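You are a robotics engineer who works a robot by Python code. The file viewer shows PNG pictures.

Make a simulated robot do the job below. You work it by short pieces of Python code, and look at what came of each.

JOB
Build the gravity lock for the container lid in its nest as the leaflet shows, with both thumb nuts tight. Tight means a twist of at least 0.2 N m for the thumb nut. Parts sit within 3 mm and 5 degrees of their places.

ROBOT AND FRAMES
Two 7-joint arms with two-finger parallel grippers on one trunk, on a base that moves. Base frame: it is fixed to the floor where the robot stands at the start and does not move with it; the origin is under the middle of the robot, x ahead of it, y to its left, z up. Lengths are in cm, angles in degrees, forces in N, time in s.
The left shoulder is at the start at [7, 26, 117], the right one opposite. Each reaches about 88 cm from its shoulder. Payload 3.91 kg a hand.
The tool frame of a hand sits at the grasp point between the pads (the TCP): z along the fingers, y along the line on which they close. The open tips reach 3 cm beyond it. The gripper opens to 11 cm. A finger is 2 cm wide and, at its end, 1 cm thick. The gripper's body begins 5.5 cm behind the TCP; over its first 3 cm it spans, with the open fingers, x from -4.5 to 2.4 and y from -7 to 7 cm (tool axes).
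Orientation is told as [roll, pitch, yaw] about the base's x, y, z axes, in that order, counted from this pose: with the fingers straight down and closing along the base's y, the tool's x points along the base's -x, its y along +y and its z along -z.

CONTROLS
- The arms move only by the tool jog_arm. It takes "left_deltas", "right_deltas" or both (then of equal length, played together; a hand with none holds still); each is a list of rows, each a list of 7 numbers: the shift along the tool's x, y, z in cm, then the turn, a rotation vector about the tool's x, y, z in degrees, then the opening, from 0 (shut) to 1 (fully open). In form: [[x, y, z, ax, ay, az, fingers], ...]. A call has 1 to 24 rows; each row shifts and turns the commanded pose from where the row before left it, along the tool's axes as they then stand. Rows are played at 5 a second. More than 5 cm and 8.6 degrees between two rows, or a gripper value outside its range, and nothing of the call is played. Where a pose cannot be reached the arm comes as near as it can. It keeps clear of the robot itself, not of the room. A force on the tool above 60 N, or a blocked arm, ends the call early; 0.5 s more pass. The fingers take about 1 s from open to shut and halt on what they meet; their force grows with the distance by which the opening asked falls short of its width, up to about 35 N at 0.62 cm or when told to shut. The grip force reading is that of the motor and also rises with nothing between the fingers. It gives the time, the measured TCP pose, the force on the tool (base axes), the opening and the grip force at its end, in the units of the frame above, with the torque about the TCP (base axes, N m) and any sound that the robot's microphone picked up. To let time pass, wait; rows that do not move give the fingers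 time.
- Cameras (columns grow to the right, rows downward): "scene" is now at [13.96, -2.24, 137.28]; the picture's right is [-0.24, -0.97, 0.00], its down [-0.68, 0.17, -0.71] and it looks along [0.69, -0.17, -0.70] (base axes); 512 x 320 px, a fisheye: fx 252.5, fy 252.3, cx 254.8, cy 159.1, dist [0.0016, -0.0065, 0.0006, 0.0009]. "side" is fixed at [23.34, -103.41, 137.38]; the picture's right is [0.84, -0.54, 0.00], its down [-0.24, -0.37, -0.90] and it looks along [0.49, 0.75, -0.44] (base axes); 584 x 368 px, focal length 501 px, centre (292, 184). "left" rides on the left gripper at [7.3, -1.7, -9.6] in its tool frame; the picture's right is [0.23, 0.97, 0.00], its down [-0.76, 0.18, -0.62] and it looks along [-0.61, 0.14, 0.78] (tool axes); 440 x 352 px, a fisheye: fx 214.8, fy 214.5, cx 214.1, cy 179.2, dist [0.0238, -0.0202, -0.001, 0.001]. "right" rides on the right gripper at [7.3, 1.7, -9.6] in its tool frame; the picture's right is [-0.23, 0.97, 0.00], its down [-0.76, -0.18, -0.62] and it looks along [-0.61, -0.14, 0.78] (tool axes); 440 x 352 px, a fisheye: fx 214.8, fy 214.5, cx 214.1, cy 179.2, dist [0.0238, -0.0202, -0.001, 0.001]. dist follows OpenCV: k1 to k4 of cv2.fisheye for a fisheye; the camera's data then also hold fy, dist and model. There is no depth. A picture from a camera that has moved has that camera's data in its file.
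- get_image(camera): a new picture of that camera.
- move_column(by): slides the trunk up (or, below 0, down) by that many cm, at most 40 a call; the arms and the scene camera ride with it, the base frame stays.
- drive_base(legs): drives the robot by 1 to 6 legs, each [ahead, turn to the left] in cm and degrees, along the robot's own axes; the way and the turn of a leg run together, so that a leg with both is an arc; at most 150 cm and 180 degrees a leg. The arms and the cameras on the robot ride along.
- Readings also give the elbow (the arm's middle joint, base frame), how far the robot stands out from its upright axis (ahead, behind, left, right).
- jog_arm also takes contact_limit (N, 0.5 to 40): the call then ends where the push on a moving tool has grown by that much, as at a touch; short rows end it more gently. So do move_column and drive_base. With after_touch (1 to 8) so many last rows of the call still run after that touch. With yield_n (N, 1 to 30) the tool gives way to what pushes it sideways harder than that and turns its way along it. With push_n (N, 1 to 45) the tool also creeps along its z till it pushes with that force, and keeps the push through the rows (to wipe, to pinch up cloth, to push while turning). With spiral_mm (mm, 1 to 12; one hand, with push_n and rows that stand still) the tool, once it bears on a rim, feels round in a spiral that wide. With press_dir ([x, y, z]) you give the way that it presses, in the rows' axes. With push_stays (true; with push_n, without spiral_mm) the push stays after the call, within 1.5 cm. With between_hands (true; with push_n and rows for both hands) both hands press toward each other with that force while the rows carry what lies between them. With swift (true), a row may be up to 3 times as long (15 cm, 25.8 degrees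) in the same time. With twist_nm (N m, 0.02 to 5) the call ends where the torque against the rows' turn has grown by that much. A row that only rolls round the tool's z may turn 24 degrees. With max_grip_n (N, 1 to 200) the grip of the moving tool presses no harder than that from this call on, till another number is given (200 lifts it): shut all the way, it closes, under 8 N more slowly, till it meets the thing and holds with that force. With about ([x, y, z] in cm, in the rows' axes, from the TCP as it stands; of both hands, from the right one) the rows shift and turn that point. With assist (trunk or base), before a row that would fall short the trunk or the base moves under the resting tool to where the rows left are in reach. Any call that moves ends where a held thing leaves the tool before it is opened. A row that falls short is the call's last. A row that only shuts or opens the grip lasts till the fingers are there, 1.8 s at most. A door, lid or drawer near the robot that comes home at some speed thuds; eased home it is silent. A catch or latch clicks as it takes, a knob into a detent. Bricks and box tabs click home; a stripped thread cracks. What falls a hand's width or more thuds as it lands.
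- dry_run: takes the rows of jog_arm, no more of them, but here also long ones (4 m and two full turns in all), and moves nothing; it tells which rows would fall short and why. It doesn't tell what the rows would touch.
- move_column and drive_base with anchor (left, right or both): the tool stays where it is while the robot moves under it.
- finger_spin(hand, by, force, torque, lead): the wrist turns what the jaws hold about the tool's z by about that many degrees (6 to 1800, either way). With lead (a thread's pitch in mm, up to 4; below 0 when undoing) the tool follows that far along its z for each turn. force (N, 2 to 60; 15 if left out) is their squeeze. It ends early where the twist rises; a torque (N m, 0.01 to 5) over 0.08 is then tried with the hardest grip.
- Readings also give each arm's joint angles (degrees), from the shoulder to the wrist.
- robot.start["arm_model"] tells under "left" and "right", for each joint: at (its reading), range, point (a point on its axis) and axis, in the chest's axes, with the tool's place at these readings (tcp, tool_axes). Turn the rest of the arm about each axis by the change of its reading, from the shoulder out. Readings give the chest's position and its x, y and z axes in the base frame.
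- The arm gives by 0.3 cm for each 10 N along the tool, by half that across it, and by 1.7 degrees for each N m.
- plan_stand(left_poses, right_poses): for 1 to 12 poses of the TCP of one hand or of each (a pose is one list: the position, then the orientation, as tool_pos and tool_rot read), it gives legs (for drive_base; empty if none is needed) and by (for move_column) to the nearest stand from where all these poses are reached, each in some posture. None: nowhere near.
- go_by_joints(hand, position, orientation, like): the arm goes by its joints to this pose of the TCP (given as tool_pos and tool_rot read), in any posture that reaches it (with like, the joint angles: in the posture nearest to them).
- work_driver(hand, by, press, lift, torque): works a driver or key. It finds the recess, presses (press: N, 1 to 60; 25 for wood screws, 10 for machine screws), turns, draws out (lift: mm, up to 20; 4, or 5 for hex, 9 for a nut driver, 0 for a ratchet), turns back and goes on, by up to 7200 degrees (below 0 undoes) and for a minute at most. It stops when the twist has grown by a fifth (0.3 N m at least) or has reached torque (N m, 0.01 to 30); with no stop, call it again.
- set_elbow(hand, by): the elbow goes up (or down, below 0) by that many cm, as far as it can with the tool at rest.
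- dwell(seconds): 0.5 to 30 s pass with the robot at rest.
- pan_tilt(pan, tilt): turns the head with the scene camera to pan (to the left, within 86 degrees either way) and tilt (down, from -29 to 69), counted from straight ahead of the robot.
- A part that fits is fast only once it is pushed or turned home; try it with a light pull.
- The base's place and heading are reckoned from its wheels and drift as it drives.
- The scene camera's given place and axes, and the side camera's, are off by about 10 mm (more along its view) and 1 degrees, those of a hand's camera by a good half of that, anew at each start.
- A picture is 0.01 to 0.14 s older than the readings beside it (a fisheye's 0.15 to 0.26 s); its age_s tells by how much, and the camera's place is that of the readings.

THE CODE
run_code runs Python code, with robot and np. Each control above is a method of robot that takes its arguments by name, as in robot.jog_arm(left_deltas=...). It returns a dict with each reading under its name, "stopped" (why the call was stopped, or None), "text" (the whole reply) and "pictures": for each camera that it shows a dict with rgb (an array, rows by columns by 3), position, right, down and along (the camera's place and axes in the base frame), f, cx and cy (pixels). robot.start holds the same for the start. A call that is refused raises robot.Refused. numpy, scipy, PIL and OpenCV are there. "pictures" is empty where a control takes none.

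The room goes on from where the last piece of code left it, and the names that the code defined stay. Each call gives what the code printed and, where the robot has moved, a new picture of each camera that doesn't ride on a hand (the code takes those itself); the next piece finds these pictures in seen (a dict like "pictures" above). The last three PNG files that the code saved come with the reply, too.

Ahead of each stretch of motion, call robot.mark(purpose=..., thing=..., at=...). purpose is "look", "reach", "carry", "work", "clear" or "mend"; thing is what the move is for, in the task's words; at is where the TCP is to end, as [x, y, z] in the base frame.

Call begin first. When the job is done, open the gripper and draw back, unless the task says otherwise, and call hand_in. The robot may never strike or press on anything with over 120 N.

Request:
begin()

```text
The code runs in /workdir/runs/start0.
t: 0.0
left_tool_pos: [43.07, 42.26, 114.09]
left_tool_rot: [0.0, 0.0, 0.0]
left_force: [-0.2, -0.3, 0.9]
left_ft_torque: [-0.03, 0.01, 0.01]
left_grip_width: 11.01
left_grasp_force: 0.0
left_joint angles: [-19.1, 138.4, 25.4, 111.9, -67.8, 40.3, 139.5]
left_elbow: [19.27, 49.99, 143.91]
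right_tool_pos: [44.83, -44.59, 114.89]
right_tool_rot: [0.0, 0.0, 0.0]
right_force: [-0.6, 0.3, 1.3]
right_ft_torque: [0.01, -0.02, 0.04]
right_grip_width: 11.02
right_grasp_force: 0.1
right_joint angles: [-20.2, 140.1, 22.2, 104.7, -68.4, 42.3, 132.4]
right_elbow: [20.09, -49.38, 144.27]
trunk travel left (down, up): [-68.0, 26.0]
robot x, y, heading: [0.25, 0.32, 0.2]
stands out: [50.3, 28.4, 58.4, 57.6]
chest position: [0.15, -0.14, 117.0]
chest axes: [[1.0, 0.0, -0.0001], [0.0, 1.0, 0.0], [0.0001, 0.0, 1.0]]
head pan, tilt: [-14.0, 44.8]
at 0 s; pictures: scene, side
```

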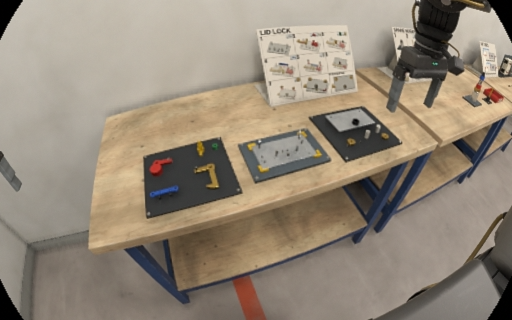

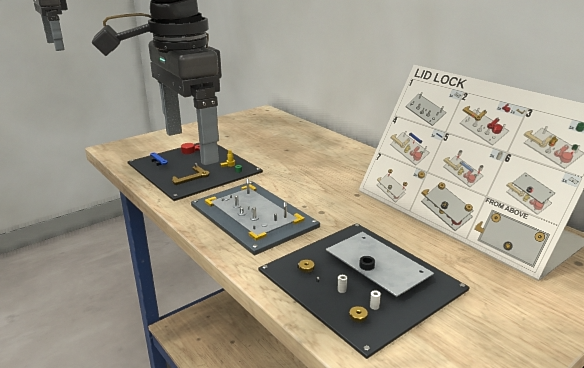

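```python
from PIL import Image
import cv2, json
print(robot.start.keys())
print({k:v for k,v in robot.start.items() if k not in('pictures','text')})
P=robot.start['pictures']
for k,v in P.items():
    print(k,{a:b for a,b in v.items() if a!='rgb'})
def save(im,name,box=None,s=3):
    if isinstance(im,dict): im=im['rgb']
    I=Image.fromarray(np.asarray(im,dtype=np.uint8))
    if box: I=I.crop(box)
    I=I.resize((int(I.width*s),int(I.height*s)),Image.LANCZOS)
    I.save(name)
save(P['side'],'a.png',(350,50,584,290),5)
save(P['side'],'b.png',(110,120,480,368),4)
save(P['scene'],'c.png',(130,10,420,230),5)
```

```text
dict_keys(['stopped', 'text', 't', 'left_tool_pos', 'left_tool_rot', 'left_force', 'left_ft_torque', 'left_grip_width', 'left_grasp_force', 'left_joint angles', 'left_elbow', 'right_tool_pos', 'right_tool_rot', 'right_force', 'right_ft_torque', 'right_grip_width', 'right_grasp_force', 'right_joint angles', 'right_elbow', 'trunk travel left (down, up)', 'robot x, y, heading', 'stands out', 'chest position', 'chest axes', 'head pan, tilt', 'pictures', 'arm_model'])
{'stopped': None, 't': 0.0, 'left_tool_pos': [43.07, 42.26, 114.09], 'left_tool_rot': [0.0, 0.0, 0.0], 'left_force': [-0.2, -0.3, 0.9], 'left_ft_torque': [-0.03, 0.01, 0.01], 'left_grip_width': 11.01, 'left_grasp_force': 0.0, 'left_joint angles': [-19.1, 138.4, 25.4, 111.9, -67.8, 40.3, 139.5], 'left_elbow': [19.27, 49.99, 143.91], 'right_tool_pos': [44.83, -44.59, 114.89], 'right_tool_rot': [0.0, 0.0, 0.0], 'right_force': [-0.6, 0.3, 1.3], 'right_ft_torque': [0.01, -0.02, 0.04], 'right_grip_width': 11.02, 'right_grasp_force': 0.1, 'right_joint angles': [-20.2, 140.1, 22.2, 104.7, -68.4, 42.3, 132.4], 'right_elbow': [20.09, -49.38, 144.27], 'trunk travel left (down, up)': [-68.0, 26.0], 'robot x, y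, heading': [0.25, 0.32, 0.2], 'stands out': [50.3, 28.4, 58.4, 57.6], 'chest position': [0.15, -0.14, 117.0], 'chest axes': [[1.0, 0.0, -0.0001], [0.0, 1.0, 0.0], [0.0001, 0.0, 1.0]], 'head pan, tilt': [-14.0, 44.8], 'arm_model': {'left': {'at': [-19.07, 138.44, 25.42, 111.89, -67.84, 40.28, 139.47], 'range': [[-66.0, 170.0], [-23.0, 147.0], [-147.0, 147.0], [2.0, 144.0], [-84.0, 84.0], [-115.0, 115.0], [-172.0, 172.0]], 'point': [[6.98, 18.78, 0.01], [6.98, 26.02, 0.01], [9.76, 33.55, 8.04], [19.17, 50.12, 26.69], [39.23, 39.0, 22.02], [43.05, 42.26, 16.11], [43.05, 42.26, 10.61]], 'axis': [[0.0, -1.0, 0.0], [0.9452, 0.0, -0.3266], [-0.2444, -0.6634, -0.7072], [0.2101, 0.6758, -0.7065], [-0.5797, -0.4958, -0.6466], [-0.6499, 0.7601, -0.0002], [-0.0003, 0.0, 1.0]], 'slides': [False, False, False, False, False, False, False], 'tcp': [43.05, 42.26, -2.89], 'tool_axes': [[-1.0, -0.0001, -0.0003], [-0.0001, 1.0, 0.0], [0.0003, 0.0, -1.0]]}, 'right': {'at': [-20.17, 140.12, 22.17, 104.72, -68.4, 42.3, 132.38], 'range': [[-66.0, 170.0], [-23.0, 147.0], [-147.0, 147.0], [2.0, 144.0], [-84.0, 84.0], [-115.0, 115.0], [-172.0, 172.0]], 'point': [[6.98, -18.78, 0.01], [6.98, -26.01, 0.01], [9.99, -33.29, 8.19], [19.95, -49.38, 26.98], [41.32, -40.79, 22.75], [44.83, -44.65, 17.02], [44.83, -44.65, 11.52]], 'axis': [[0.0, -1.0, 0.0], [-0.9387, 0.0, 0.3448], [0.2646, -0.6411, 0.7204], [-0.1495, 0.7107, 0.6874], [0.498, -0.5465, 0.6733], [0.7392, 0.6735, -0.0001], [0.0002, -0.0003, -1.0]], 'slides': [False, False, False, False, False, False, False], 'tcp': [44.84, -44.66, -1.98], 'tool_axes': [[-1.0, 0.0008, -0.0002], [0.0008, 1.0, -0.0003], [0.0002, -0.0003, -1.0]]}}}
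scene {'position': array([ 13.96,  -2.24, 137.28]), 'right': array([-0.2424, -0.9702,  0.    ]), 'down': array([-0.684 ,  0.1709, -0.7092]), 'along': array([ 0.688 , -0.1719, -0.705 ]), 'f': 252.5, 'cx': 254.8, 'cy': 159.1, 'fy': 252.3, 'dist': array([ 0.0016, -0.0065,  0.0006,  0.0009]), 'model': 'fisheye', 'age_s': 0.204}
right {'position': array([ 37.63, -42.76, 124.56]), 'right': array([ 2.279e-01,  9.737e-01, -8.000e-04]), 'down': array([ 0.7614, -0.1778,  0.6234]), 'along': array([ 0.6068, -0.1428, -0.782 ]), 'f': 214.8, 'cx': 214.1, 'cy': 179.2, 'fy': 214.5, 'dist': array([ 0.0238, -0.0202, -0.001 ,  0.001 ]), 'model': 'fisheye', 'age_s': 0.228}
left {'position': array([ 35.92,  40.52, 123.6 ]), 'right': array([-2.278e-01,  9.737e-01, -8.000e-04]), 'down': array([0.7619, 0.1787, 0.6225]), 'along': array([ 0.6063,  0.1411, -0.7826]), 'f': 214.8, 'cx': 214.1, 'cy': 179.2, 'fy': 214.5, 'dist': array([ 0.0238, -0.0202, -0.001 ,  0.001 ]), 'model': 'fisheye', 'age_s': 0.245}
side {'position': array([  23.34, -103.41,  137.38]), 'right': array([ 0.8388, -0.5445,  0.    ]), 'down': array([-0.241 , -0.3712, -0.8967]), 'along': array([ 0.4883,  0.7521, -0.4426]), 'f': 500.8, 'cx': 292.0, 'cy': 184.0, 'age_s': 0.052}
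at 0 s; pictures: a.png, b.png, c.png
```

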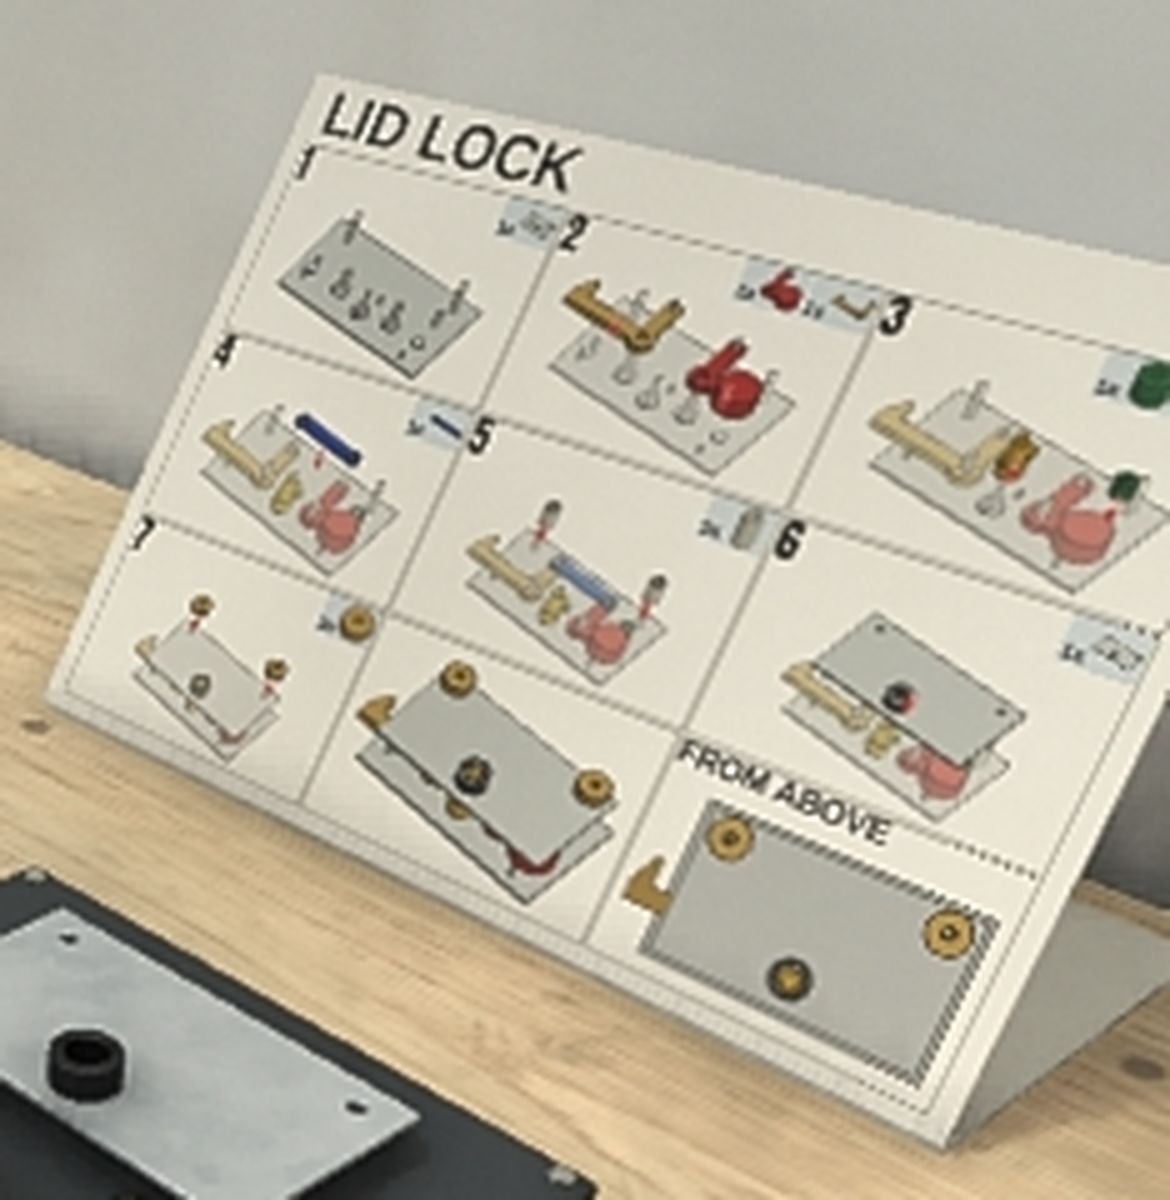

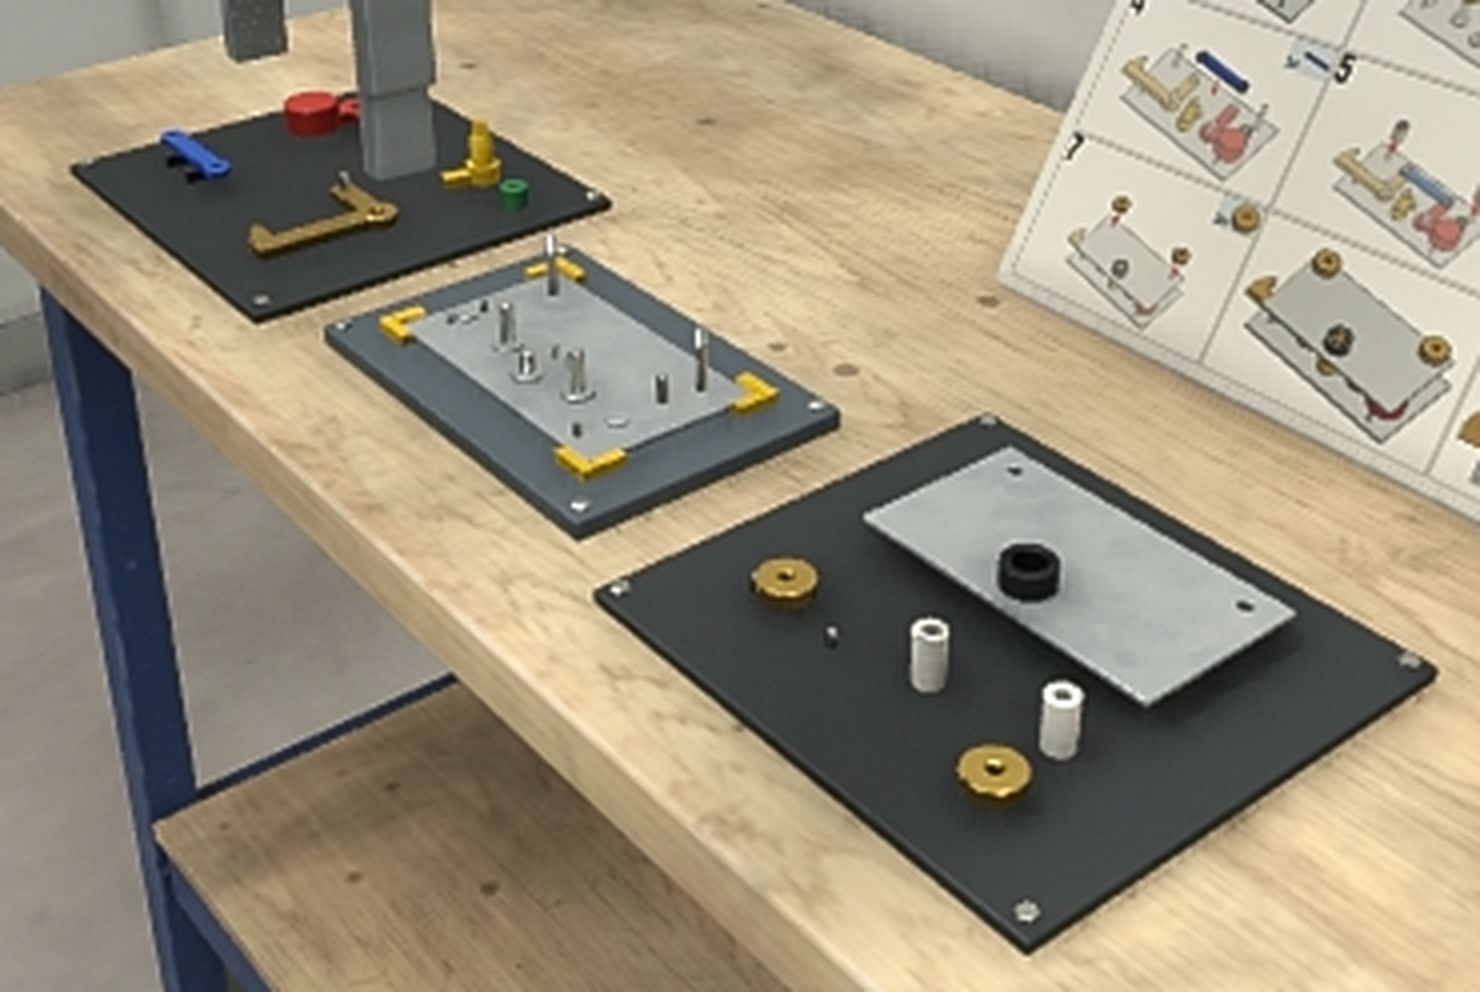

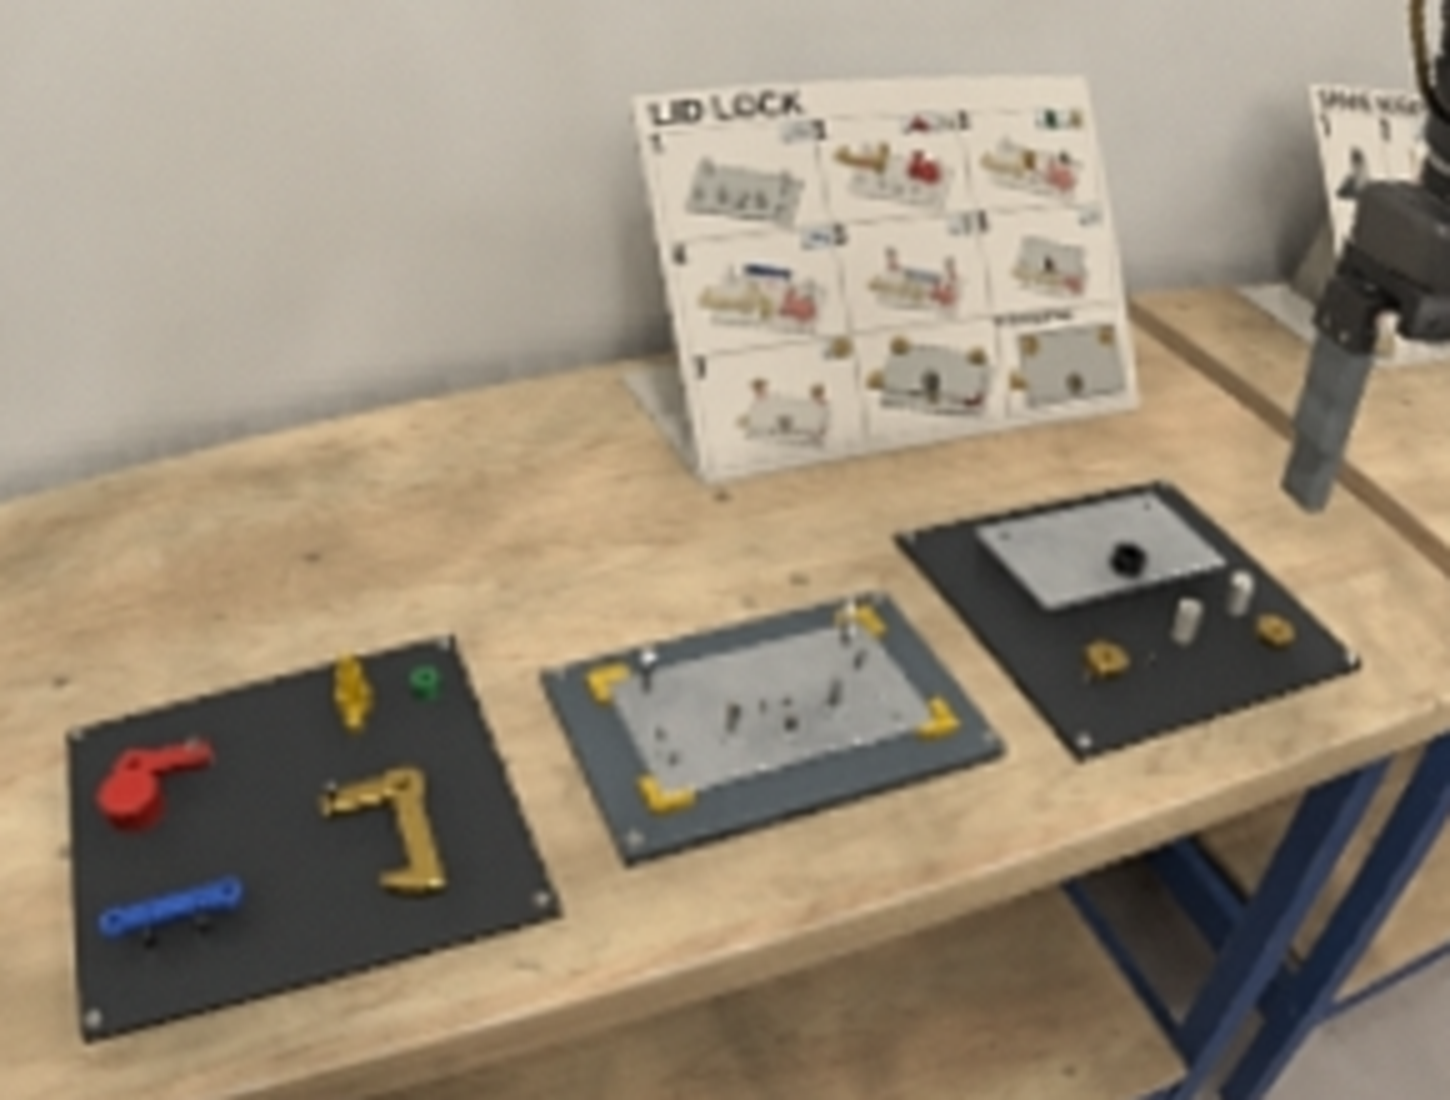

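```python
import time
def grab(cam,n=1):
    ims=[]
    for i in range(n):
        r=robot.get_image(camera=cam)
        p=r['pictures'][cam]; ims.append(p['rgb'].astype(np.float32))
    p=dict(p); p['rgb']=np.clip(np.mean(ims,0),0,255)
    return p
t0=time.time()
r=robot.get_image(camera='left'); print(r['text']); print(r.keys())
L0=grab('left',4);R0=grab('right',4);S0=grab('scene',8);D0=grab('side',8)
print(time.time()-t0)
save(L0,'a.png',None,2.5);save(R0,'b.png',None,3)
save(D0,'c.png',(350,50,584,290),6)
```

```text
taken
dict_keys(['stopped', 'text', 'taken', 'pictures'])
7.584559440612793
at 0 s; pictures: a.png, b.png, c.png
```

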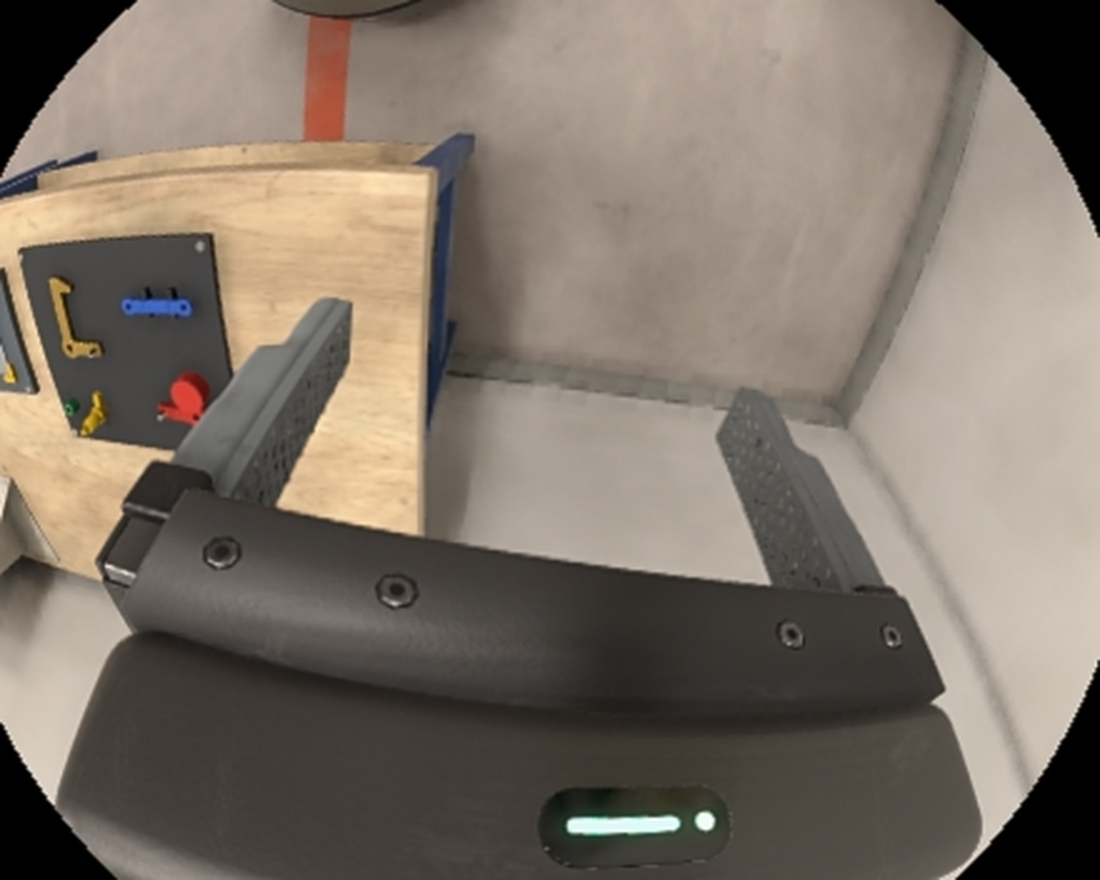

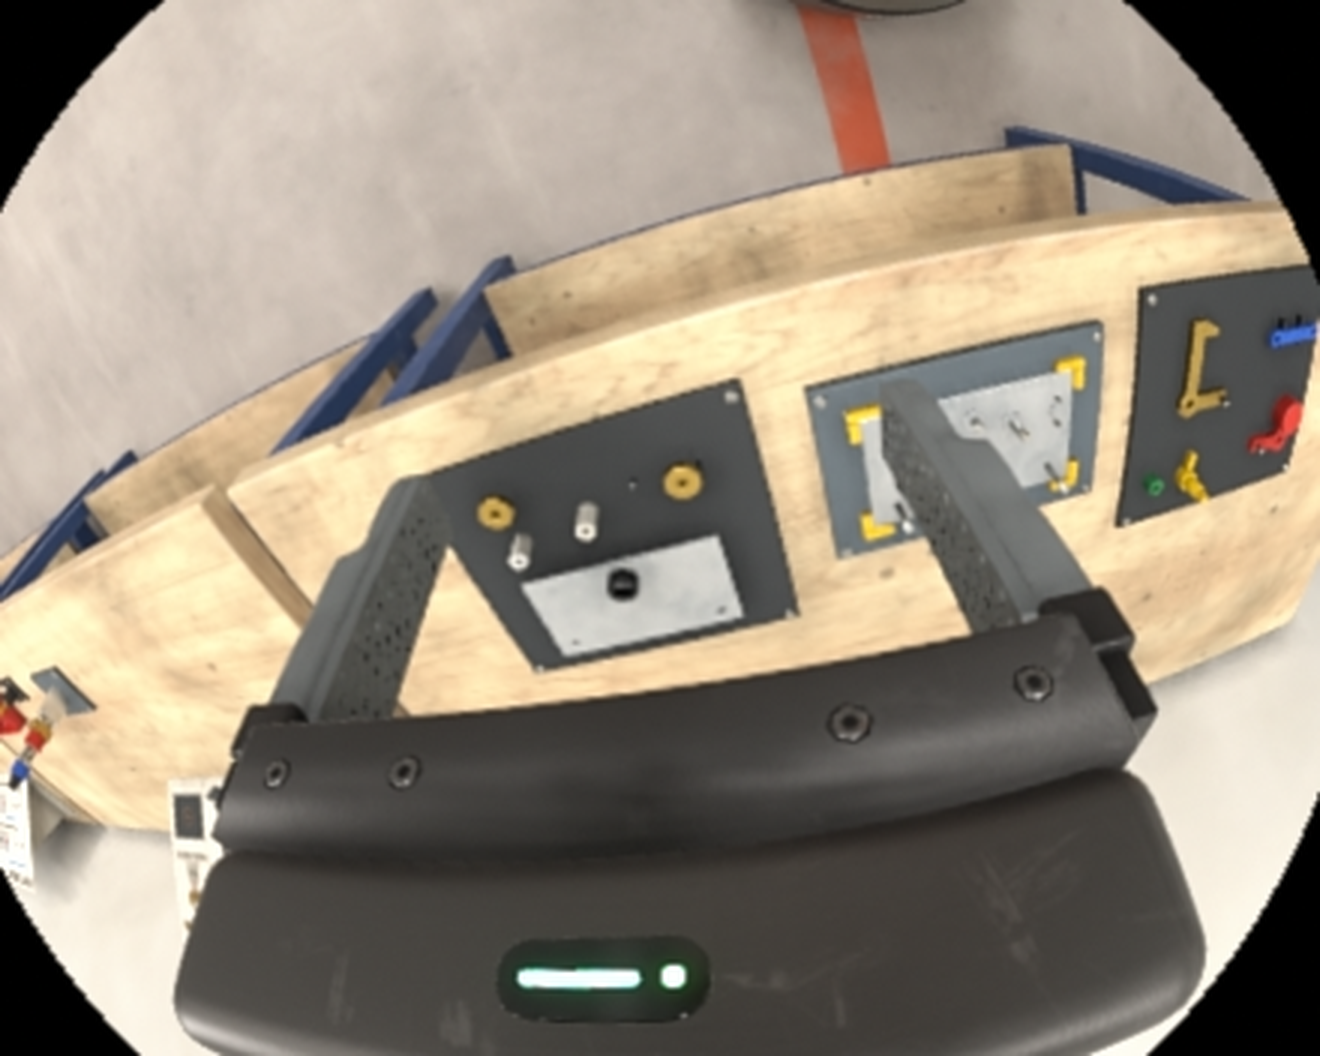

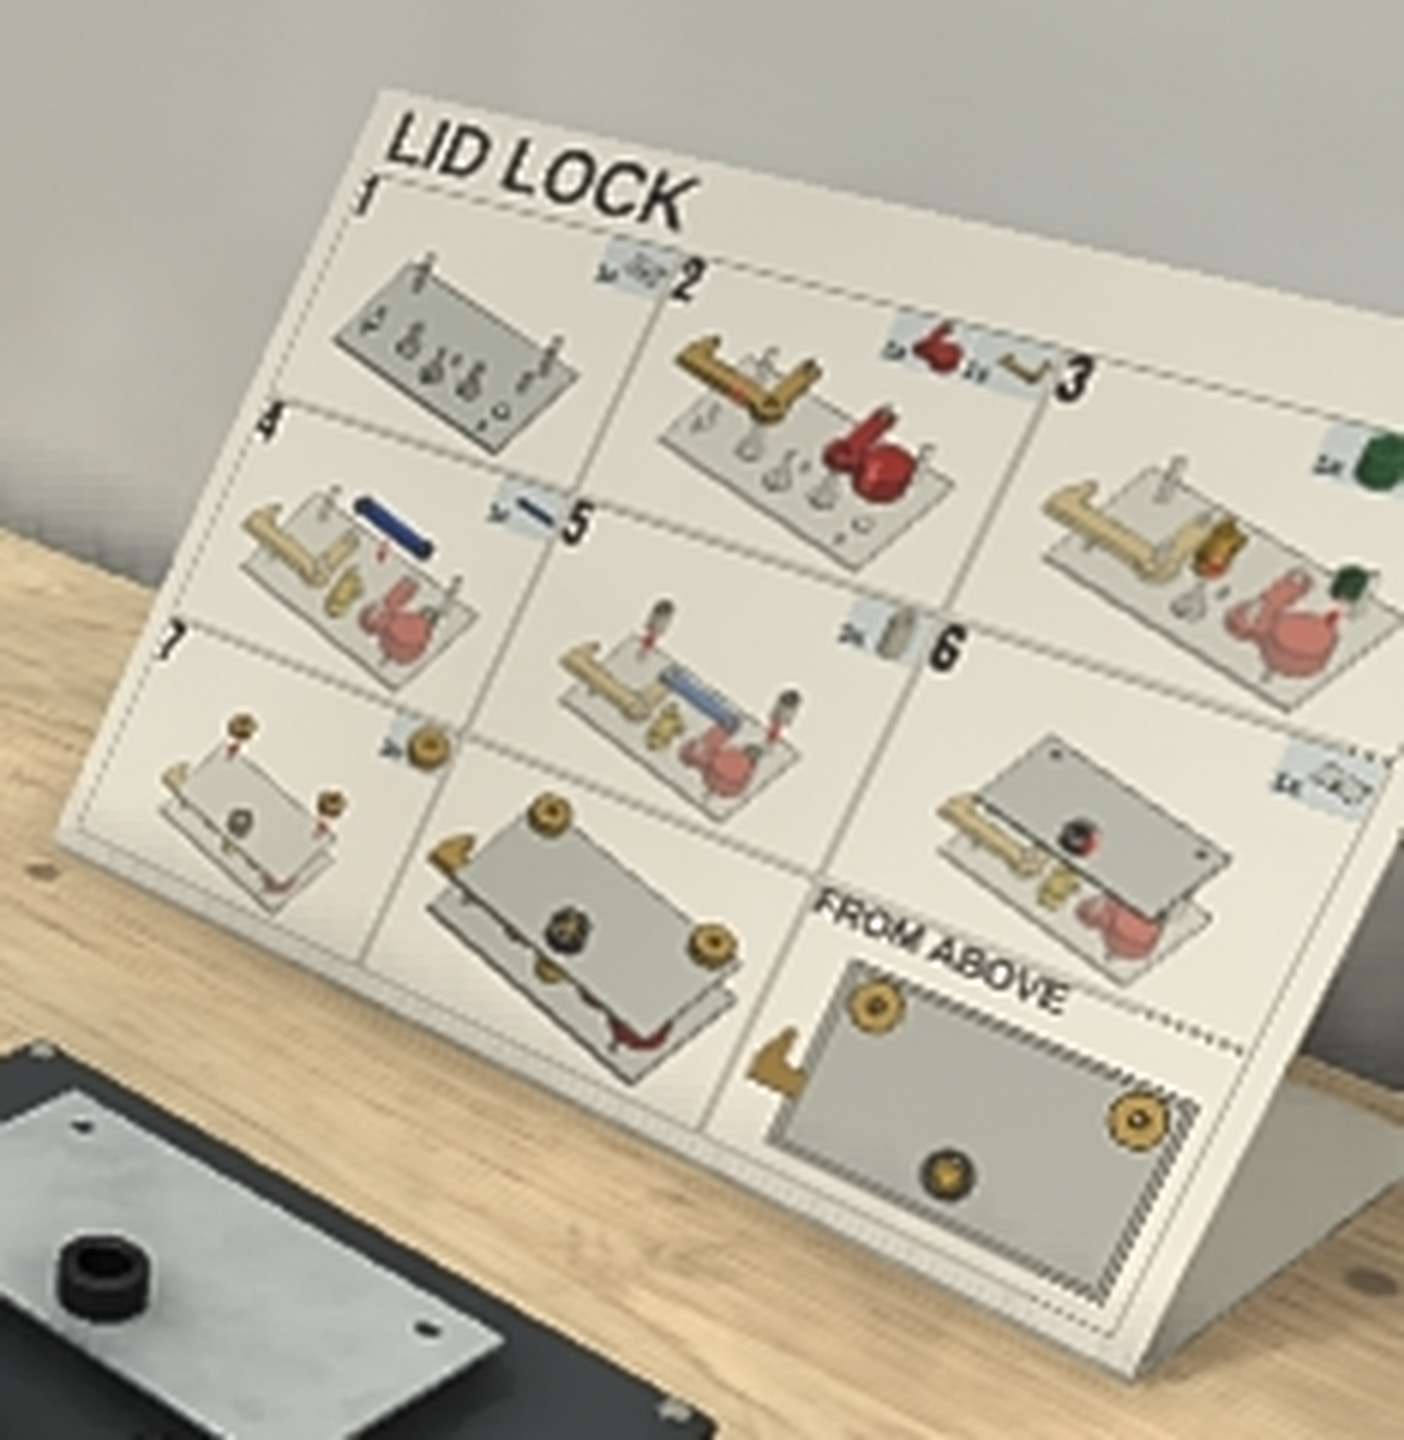

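```python
from scipy.spatial.transform import Rotation as Rot
from scipy.optimize import least_squares
np.set_printoptions(precision=3,suppress=True,linewidth=160)
def camR(c): return np.array([c['right'],c['down'],c['along']],float).T
def proj(c,X):
    X=np.atleast_2d(np.asarray(X,float)); q=(X-np.asarray(c['position']))@camR(c)
    if c.get('model')=='fisheye':
        r=np.hypot(q[:,0],q[:,1])+1e-12; th=np.arctan2(r,q[:,2]); k=c['dist']
        td=th*(1+k[0]*th**2+k[1]*th**4+k[2]*th**6+k[3]*th**8)
        return np.c_[c['f']*td*q[:,0]/r+c['cx'],c['fy']*td*q[:,1]/r+c['cy']]
    return np.c_[c['f']*q[:,0]/q[:,2]+c['cx'],c['f']*q[:,1]/q[:,2]+c['cy']]
def ray(c,uv):
    uv=np.atleast_2d(np.asarray(uv,float))
    if c.get('model')=='fisheye':
        a=(uv[:,0]-c['cx'])/c['f'];b=(uv[:,1]-c['cy'])/c['fy'];td=np.hypot(a,b)+1e-12;th=td.copy();k=c['dist']
        for i in range(20): th=td/(1+k[0]*th**2+k[1]*th**4+k[2]*th**6+k[3]*th**8)
        d=np.c_[np.sin(th)*a/td,np.sin(th)*b/td,np.cos(th)]
    else:
        d=np.c_[(uv[:,0]-c['cx'])/c['f'],(uv[:,1]-c['cy'])/c['f'],np.ones(len(uv))]
        d/=np.linalg.norm(d,axis=1)[:,None]
    return d@camR(c).T
def onz(c,uv,z):
    d=ray(c,uv);p=np.asarray(c['position']);t=(z-p[2])/d[:,2]
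    return (p+d*t[:,None]).squeeze()
def tri(obs):
    A=np.zeros((3,3));b=np.zeros(3)
    for c,uv in obs:
        d=ray(c,uv)[0];M=np.eye(3)-np.outer(d,d);A+=M;b+=M@np.asarray(c['position'])
    X=np.linalg.solve(A,b)
    return X,[np.round(proj(c,X)[0]-uv,1) for c,uv in obs]
sd=lambda u,v:(110+u/4-.5,120+v/4-.5)
sc=lambda u,v:(130+u/5-.5,10+v/5-.5)
rr=lambda u,v:(u/3-.5,v/3-.5)
for n,a,b,c in [('nest FL screw',(342,326),(635,838),(1097,337)),('nest FR',(579,505),(987,738),(821,402)),('nest BR',(816,406),(879,600),(846,552)),('Ltray FR',(262,300),(541,899),(1152,299)),('Ltray BR',(591,196),(445,643),(1127,521)),('Rtray FL',(620,588),(1084,739),(731,397)),('Rtray BL',(988,420),(911,538),(792,613)),('Rtray BR',(1410,660),(1163,485),(539,668))]:
    print(n,tri([(D0,sd(*a)),(S0,sc(*b)),(R0,rr(*c))]))
for n,a,b in [('leaf TL',(350+316/5,50+75/5),sc(632,95)),('leaf BL',(350+46/5,50+700/5),sc(705,482)),('leaf BR',(350+950/5,50+1150/5),sc(1138,405))]:
    print(n,tri([(D0,a),(S0,b)]))
```

```text
nest FL screw (array([ 56.819, -13.525,  86.645]), [array([-1.2,  2.1]), array([ 0.4, -0.5]), array([1.3, 1.5])])
nest FR (array([ 58.887, -35.435,  86.783]), [array([-1.9,  2. ]), array([ 0.4, -0. ]), array([0.9, 2.5])])
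nest BR (array([ 72.854, -34.211,  86.631]), [array([-1.9,  3. ]), array([ 0.3, -0.2]), array([1. , 2.6])])
Ltray FR (array([54.366, -7.892, 86.28 ]), [array([-1.7,  2.7]), array([ 0.4, -0.9]), array([1.5, 1.8])])
Ltray BR (array([76.092, -5.927, 86.237]), [array([-1.6,  3. ]), array([ 0.1, -0.8]), array([0.9, 1.9])])
Rtray FL (array([ 57.473, -41.478,  86.515]), [array([-2.2,  1.6]), array([0.1, 0.2]), array([0.3, 2.7])])
Rtray BL (array([ 79.356, -39.341,  86.259]), [array([-2.8,  3.2]), array([-0.2,  0.1]), array([-0. ,  3.3])])
Rtray BR (array([ 81.739, -63.28 ,  86.245]), [array([-2.9,  3.5]), array([0., 1.]), array([0.1, 3.9])])
leaf TL (array([105.553, -25.525, 111.912]), [array([-0.3,  1.1]), array([-0. , -0.6])])
leaf BL (array([ 90.537, -27.386,  86.004]), [array([-0.7,  1.3]), array([-0.1, -0.9])])
leaf BR (array([ 94.665, -69.193,  86.265]), [array([ 0., -0.]), array([ 0., -0.])])
at 0 s; pictures: none, as the robot has not moved
```

```python
def plane_view(c,O,ex,ey,w,h,ppc,interp=cv2.INTER_CUBIC):
    u,v=np.meshgrid((np.arange(int(w*ppc))+.5)/ppc,(np.arange(int(h*ppc))+.5)/ppc)
    X=np.asarray(O)+u.reshape(-1,1)*np.asarray(ex)+v.reshape(-1,1)*np.asarray(ey)
    uv=proj(c,X).astype(np.float32)
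    return np.clip(cv2.remap(np.asarray(c['rgb'],np.float32),uv[:,0].reshape(u.shape),uv[:,1].reshape(u.shape),interp),0,255)
TL=np.array([105.553,-25.525,111.912]);BL=np.array([90.537,-27.386,86.004]);BR=np.array([94.665,-69.193,86.265])
ex=(BR-BL)/np.linalg.norm(BR-BL);ey=(BL-TL)/np.linalg.norm(BL-TL)
im=plane_view(D0,TL,ex,ey,42,30.5,38,cv2.INTER_LANCZOS4)
save(im,'a.png',None,1)
print(robot.plan_stand(left_poses=[[65,-24,90,0,0,5],[70,14,88,0,0,5],[72,-5,88,0,0,5]],right_poses=[[70,-15,92,0,0,5],[68,-62,88,0,0,5],[74,-55,90,0,0,5]]))
```

```text
{'stopped': None, 'text': 'legs: [[0.0, -45.0], [21.21, 0.0], [0.0, 45.0]]\nby: 0.0', 'legs': [[0.0, -45.0], [21.21, 0.0], [0.0, 45.0]], 'by': 0.0, 'pictures': {}}
at 0 s; pictures: scene, side, a.png
```

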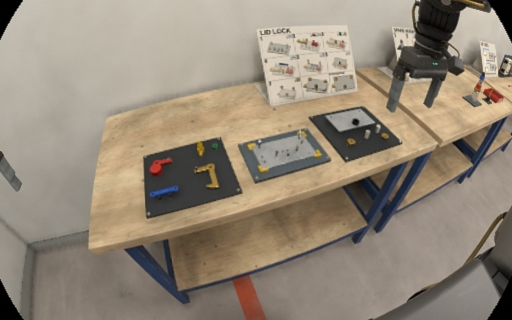

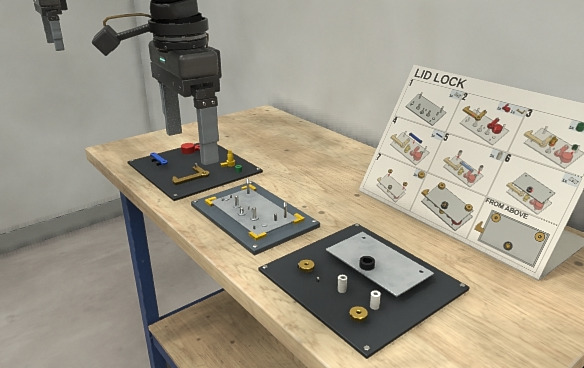

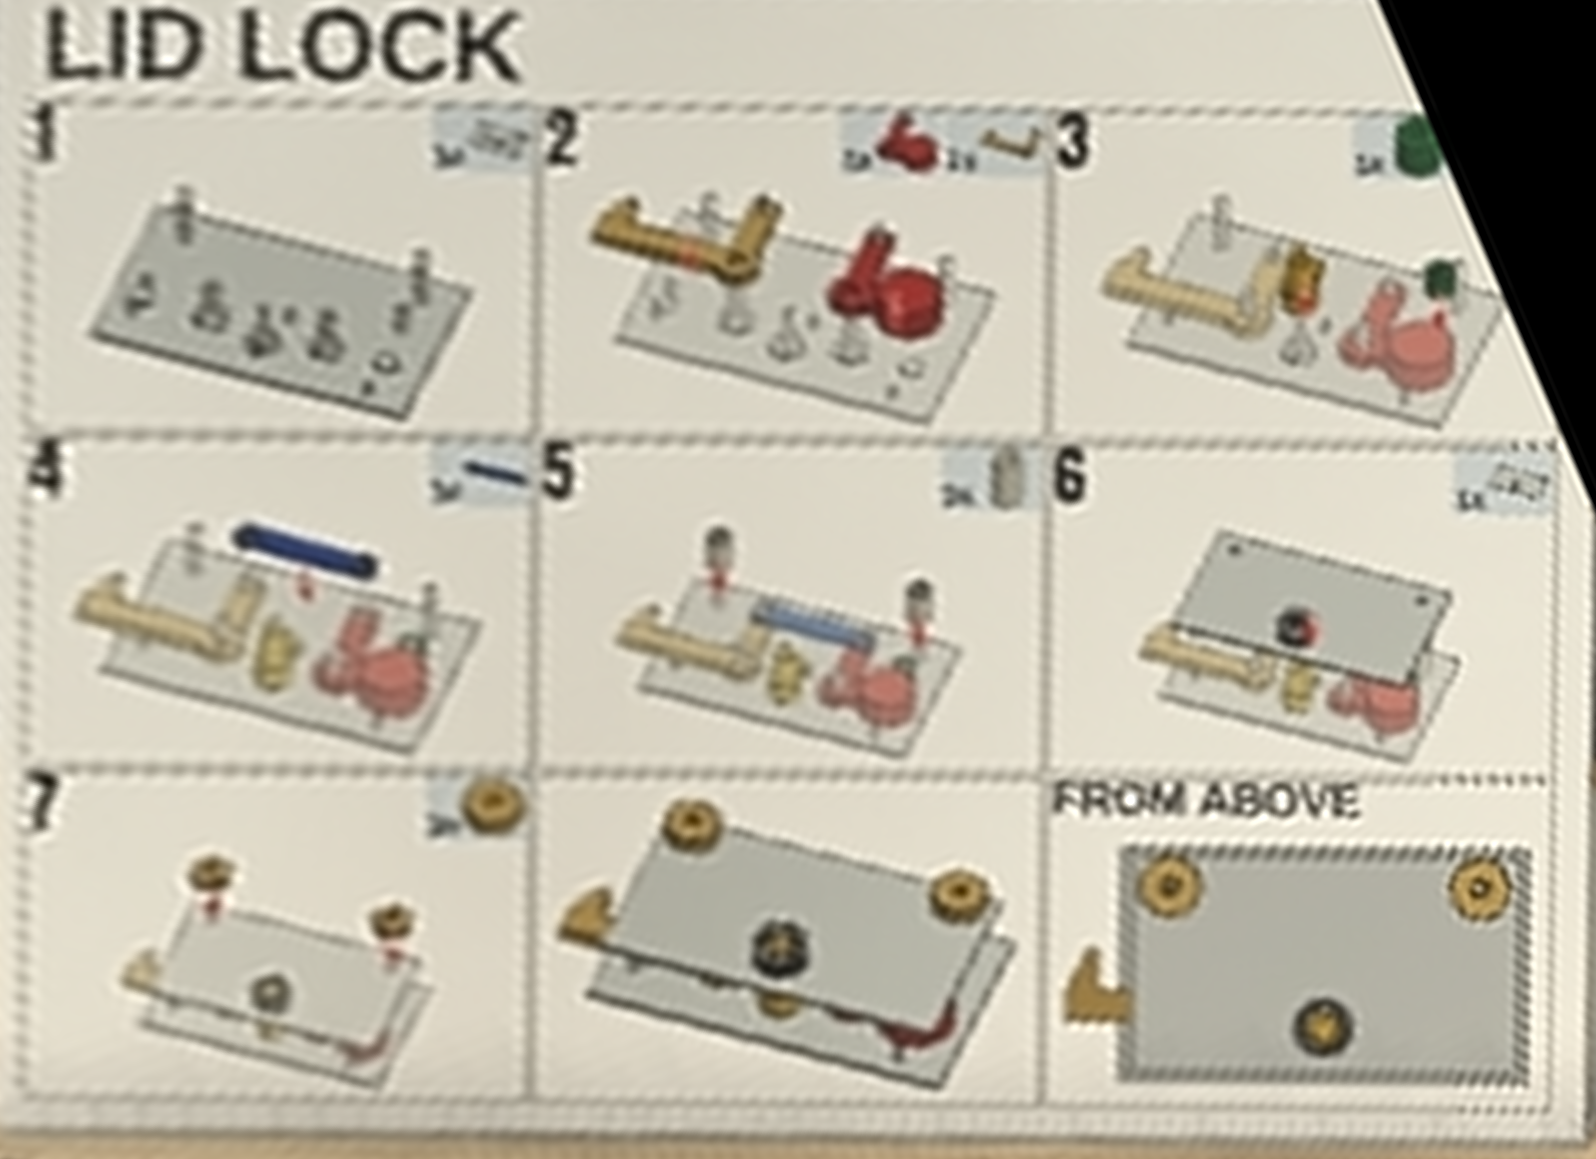

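```python
a=np.radians(5.4);U=np.array([np.cos(a),np.sin(a),0]);V=np.array([-np.sin(a),np.cos(a),0]);Z=np.array([0,0,1.])
N0=np.array([64.8,-23.9,0])
for uv in [(90,248),(250,205),(437,146)]:
    X=onz(S0,uv,86);print('edge',X,(X-N0)@U,(X-N0)@V)
print('base edge',[onz(L0,(345/2.5,17/2.5),z) for z in (5,15,25)])
for n,uv,z in [('red hub',(135,765),87),('red w',(130,795),88),('red pin',(195,748),87.5),('hook hub',(403,782),87),('hook end',(428,880),87),('hook pin',(330,795),87.5),('yel',(352,700),87),('green',(425,678),87.5),('blue L',(112,918),88),('blue R',(230,890),88),('nut1',(1106,657),87.5),('nut2',(1275,628),87.5),('sp1',(1190,605),89),('sp2',(1243,578),89),('boss',(1128,555),89)]:
    X=onz(S0,sc(*uv),z);print(n,X,round((X-N0)@U,1),round((X-N0)@V,1))
AM=robot.start['arm_model']
def fk(h,q):
    m=AM[h];Rr=np.eye(3);t=np.zeros(3);pts=[]
    for i in range(7):
        p=np.array(m['point'][i]);ax=np.array(m['axis'][i]);ax/=np.linalg.norm(ax)
        pts.append(Rr@p+t)
        Ri=Rot.from_rotvec(ax*np.radians(q[i]-m['at'][i])).as_matrix()
        t=t+Rr@(p-Ri@p);Rr=Rr@Ri
    return Rr@np.array(m['tcp'])+t,Rr@np.array(m['tool_axes']).T,pts
RD=np.diag([-1.,1,-1])
def rpy2R(r): return Rot.from_euler('xyz',r,degrees=True).as_matrix()@RD
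def R2rpy(Rm): return Rot.from_matrix(Rm@RD).as_euler('xyz',degrees=True)
def ik(h,p,Rm,q0=None):
    m=AM[h];rg=np.array(m['range']);q0=np.array(m['at'] if q0 is None else q0,float);mid=rg.mean(1);hw=(rg[:,1]-rg[:,0])/2
    def f(q):
        pp,RR,_=fk(h,q)
        return np.r_[pp-p,np.degrees(Rot.from_matrix(RR@Rm.T).as_rotvec())*.5,0.05*((q-mid)/hw)**3]
    s=least_squares(f,np.clip(q0,rg[:,0]+1,rg[:,1]-1),bounds=(rg[:,0],rg[:,1]))
    return s.x.round(0),round(float(np.linalg.norm(s.fun[:6])),2)
im=plane_view(S0,N0+20*U+48*V+86.5*Z,-V,-U,96,42,16);save(im,'a.png',None,1)
im=plane_view(D0,N0+20*U+48*V+86.5*Z,-V,-U,96,42,16);save(im,'b.png',None,1)
```

```text
edge [43.57  32.442 86.   ] -15.833184625198616 58.089777773477216
edge [48.751 -9.716 86.   ] -14.64342783031559 15.631082903978859
edge [ 54.178 -82.921  86.   ] -16.12884829514986 -57.759456275879494
base edge [array([26.56 , -1.852,  5.   ]), array([27.349,  1.721, 15.   ]), array([28.139,  5.294, 25.   ])]
red hub [68.646 13.829 87.   ] 7.4 37.2
red w [65.178 13.729 88.   ] 3.9 37.4
red pin [68.628  9.99  87.5  ] 7.0 33.4
hook hub [63.436 -1.798 87.   ] 0.7 22.1
hook end [56.121 -2.203 87.   ] -6.6 22.4
hook pin [62.932  2.305 87.5  ] 0.6 26.3
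yel [70.953  0.425 87.   ] 8.4 23.6
green [71.231 -4.121 87.5  ] 8.3 19.1
blue L [56.409 14.507 88.   ] -4.7 39.0
blue R [56.934  8.054 88.   ] -4.8 32.6
nut1 [ 63.119 -46.035  87.5  ] -3.8 -21.9
nut2 [ 63.095 -60.58   87.5  ] -5.1 -36.4
sp1 [ 65.096 -53.707  89.   ] -2.5 -29.7
sp2 [ 66.985 -59.829  89.   ] -1.2 -36.0
boss [ 71.042 -52.22   89.   ] 3.5 -28.8
at 0 s; pictures: a.png, b.png
```

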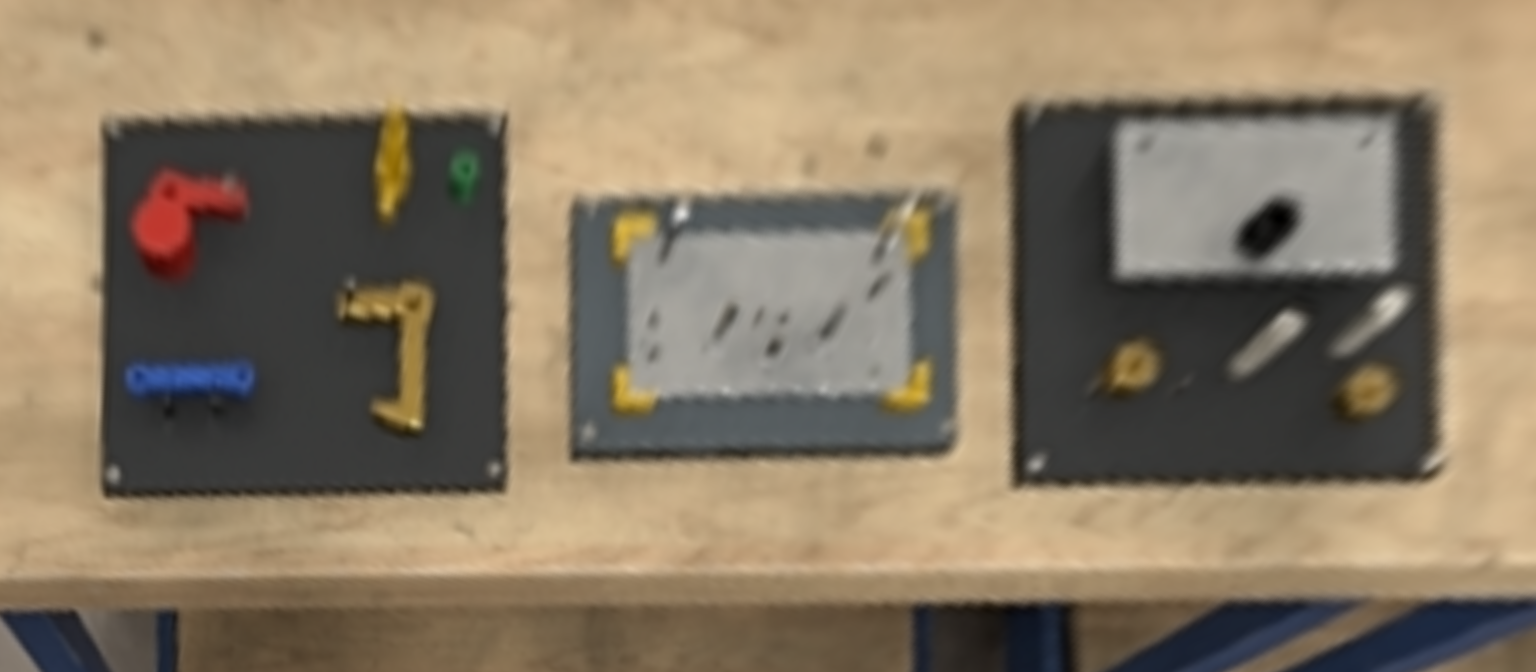

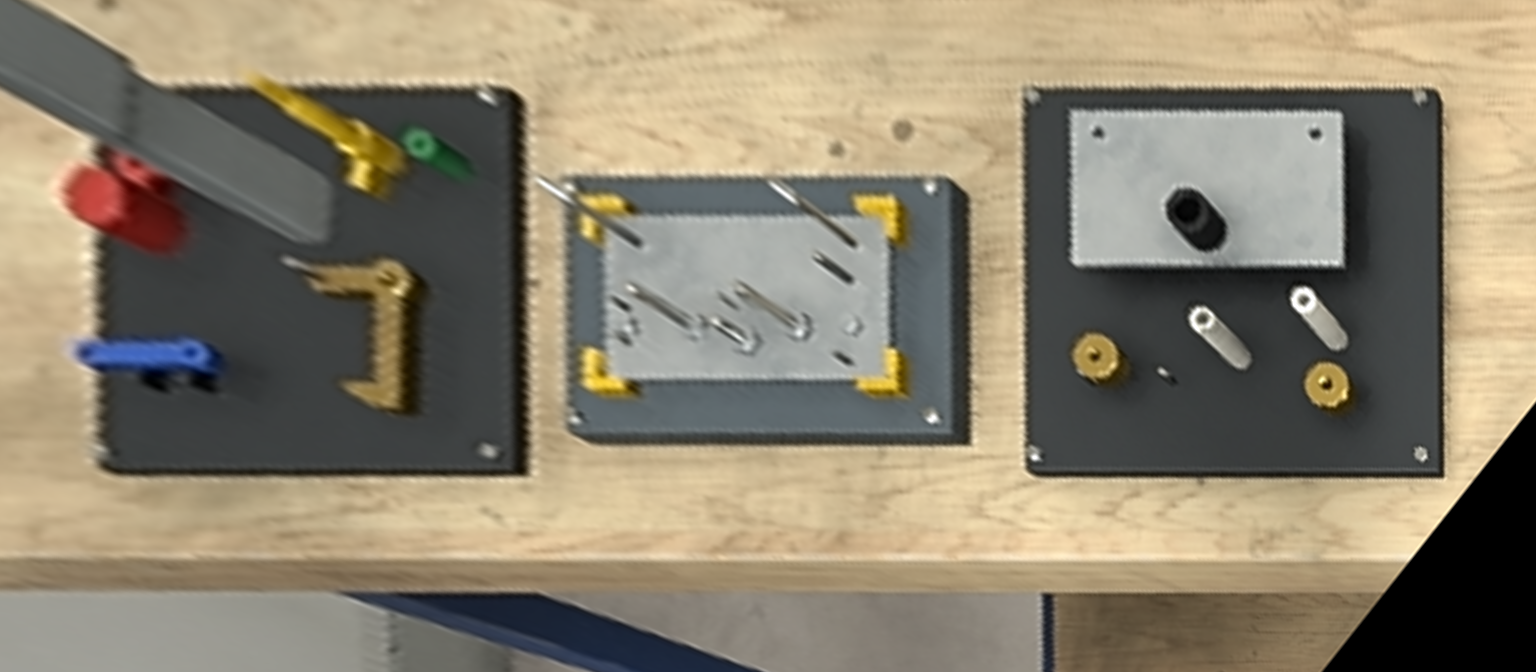

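```python
for cz in (117,125):
  print('chest z',cz)
  for h,pts in [('left',[(7,37),(0,22),(8.4,23.6),(-4.7,36),(-1,3),(-1,-3),(2.5,-6)]),('right',[(-4,-22),(-5,-36),(3.5,-29),(5,7),(5,-7),(-2,0)])]:
    for u,v in pts:
        print(h,(u,v),ik(h,np.array([u+49,v-2,90-cz]),rpy2R([0,0,0]),q0=[0,100,20,90,-60,30,120]))
print(ik('left',np.array([49,22,-27]),rpy2R([0,0,-90])),ik('right',np.array([49,-22,-27]),rpy2R([0,0,90])))
```

```text
chest z 117
left (7, 37) (array([-66., 146.,  42.,  93., -55.,  18., 146.]), 0.0)
left (0, 22) (array([-66., 147.,  54., 118., -56.,   7., 171.]), 4.55)
left (8.4, 23.6) (array([-66., 147.,  52., 104., -53.,  12., 160.]), 6.66)
left (-4.7, 36) (array([-58., 139.,  37., 122., -52.,   5., 161.]), 0.0)
left (-1, 3) (array([-66., 147.,  60., 122., -45.,   7., 172.]), 18.0)
left (-1, -3) (array([-66., 147.,  60., 123., -42.,   6., 172.]), 22.6)
left (2.5, -6) (array([-66., 147.,  61., 121., -40.,   6., 172.]), 25.34)
right (-4, -22) (array([-66., 147.,  51., 121., -57.,   5., 172.]), 1.24)
right (-5, -36) (array([-55., 135.,  31., 120., -51.,   6., 154.]), 0.0)
right (3.5, -29) (array([-65., 146.,  44., 104., -55.,  13., 156.]), 0.0)
right (5, 7) (array([-66., 147.,  61., 118., -42.,   7., 172.]), 23.46)
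right (5, -7) (array([-66., 147.,  58., 116., -50.,   8., 172.]), 13.29)
right (-2, 0) (array([-66., 147.,  59., 122., -46.,   7., 172.]), 17.16)
chest z 125
left (7, 37) (array([-66., 147.,  27.,  98., -35.,  12., 151.]), 3.74)
left (0, 22) (array([-66., 147.,  40., 118., -41.,   1., 167.]), 8.31)
left (8.4, 23.6) (array([-66., 147.,  39., 107., -39.,   7., 160.]), 10.24)
left (-4.7, 36) (array([-66., 146.,  25., 117., -37.,  -2., 160.]), 0.0)
left (-1, 3) (array([-66., 147.,  49., 124., -36.,   0., 172.]), 20.85)
left (-1, -3) (array([-66., 147.,  51., 125., -34.,   0., 172.]), 25.31)
left (2.5, -6) (array([-66., 147.,  53., 123., -33.,   1., 172.]), 28.09)
right (-4, -22) (array([-66., 147.,  36., 122., -40.,  -2., 168.]), 5.08)
right (-5, -36) (array([-66., 138.,  27., 115., -41.,  -1., 152.]), 0.0)
right (3.5, -29) (array([-66., 147.,  30., 106., -38.,   7., 156.]), 3.7)
right (5, 7) (array([-66., 147.,  52., 120., -35.,   2., 172.]), 26.33)
right (5, -7) (array([-66., 147.,  47., 117., -39.,   3., 169.]), 16.56)
right (-2, 0) (array([-66., 147.,  49., 125., -36.,   0., 172.]), 19.99)
(array([-66., 147.,  53., 116., -57.,   7.,  79.]), 3.28) (array([-66., 147.,  53., 116., -57.,   7.,  79.]), 3.27)
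at 0 s; pictures: none, as the robot has not moved
```

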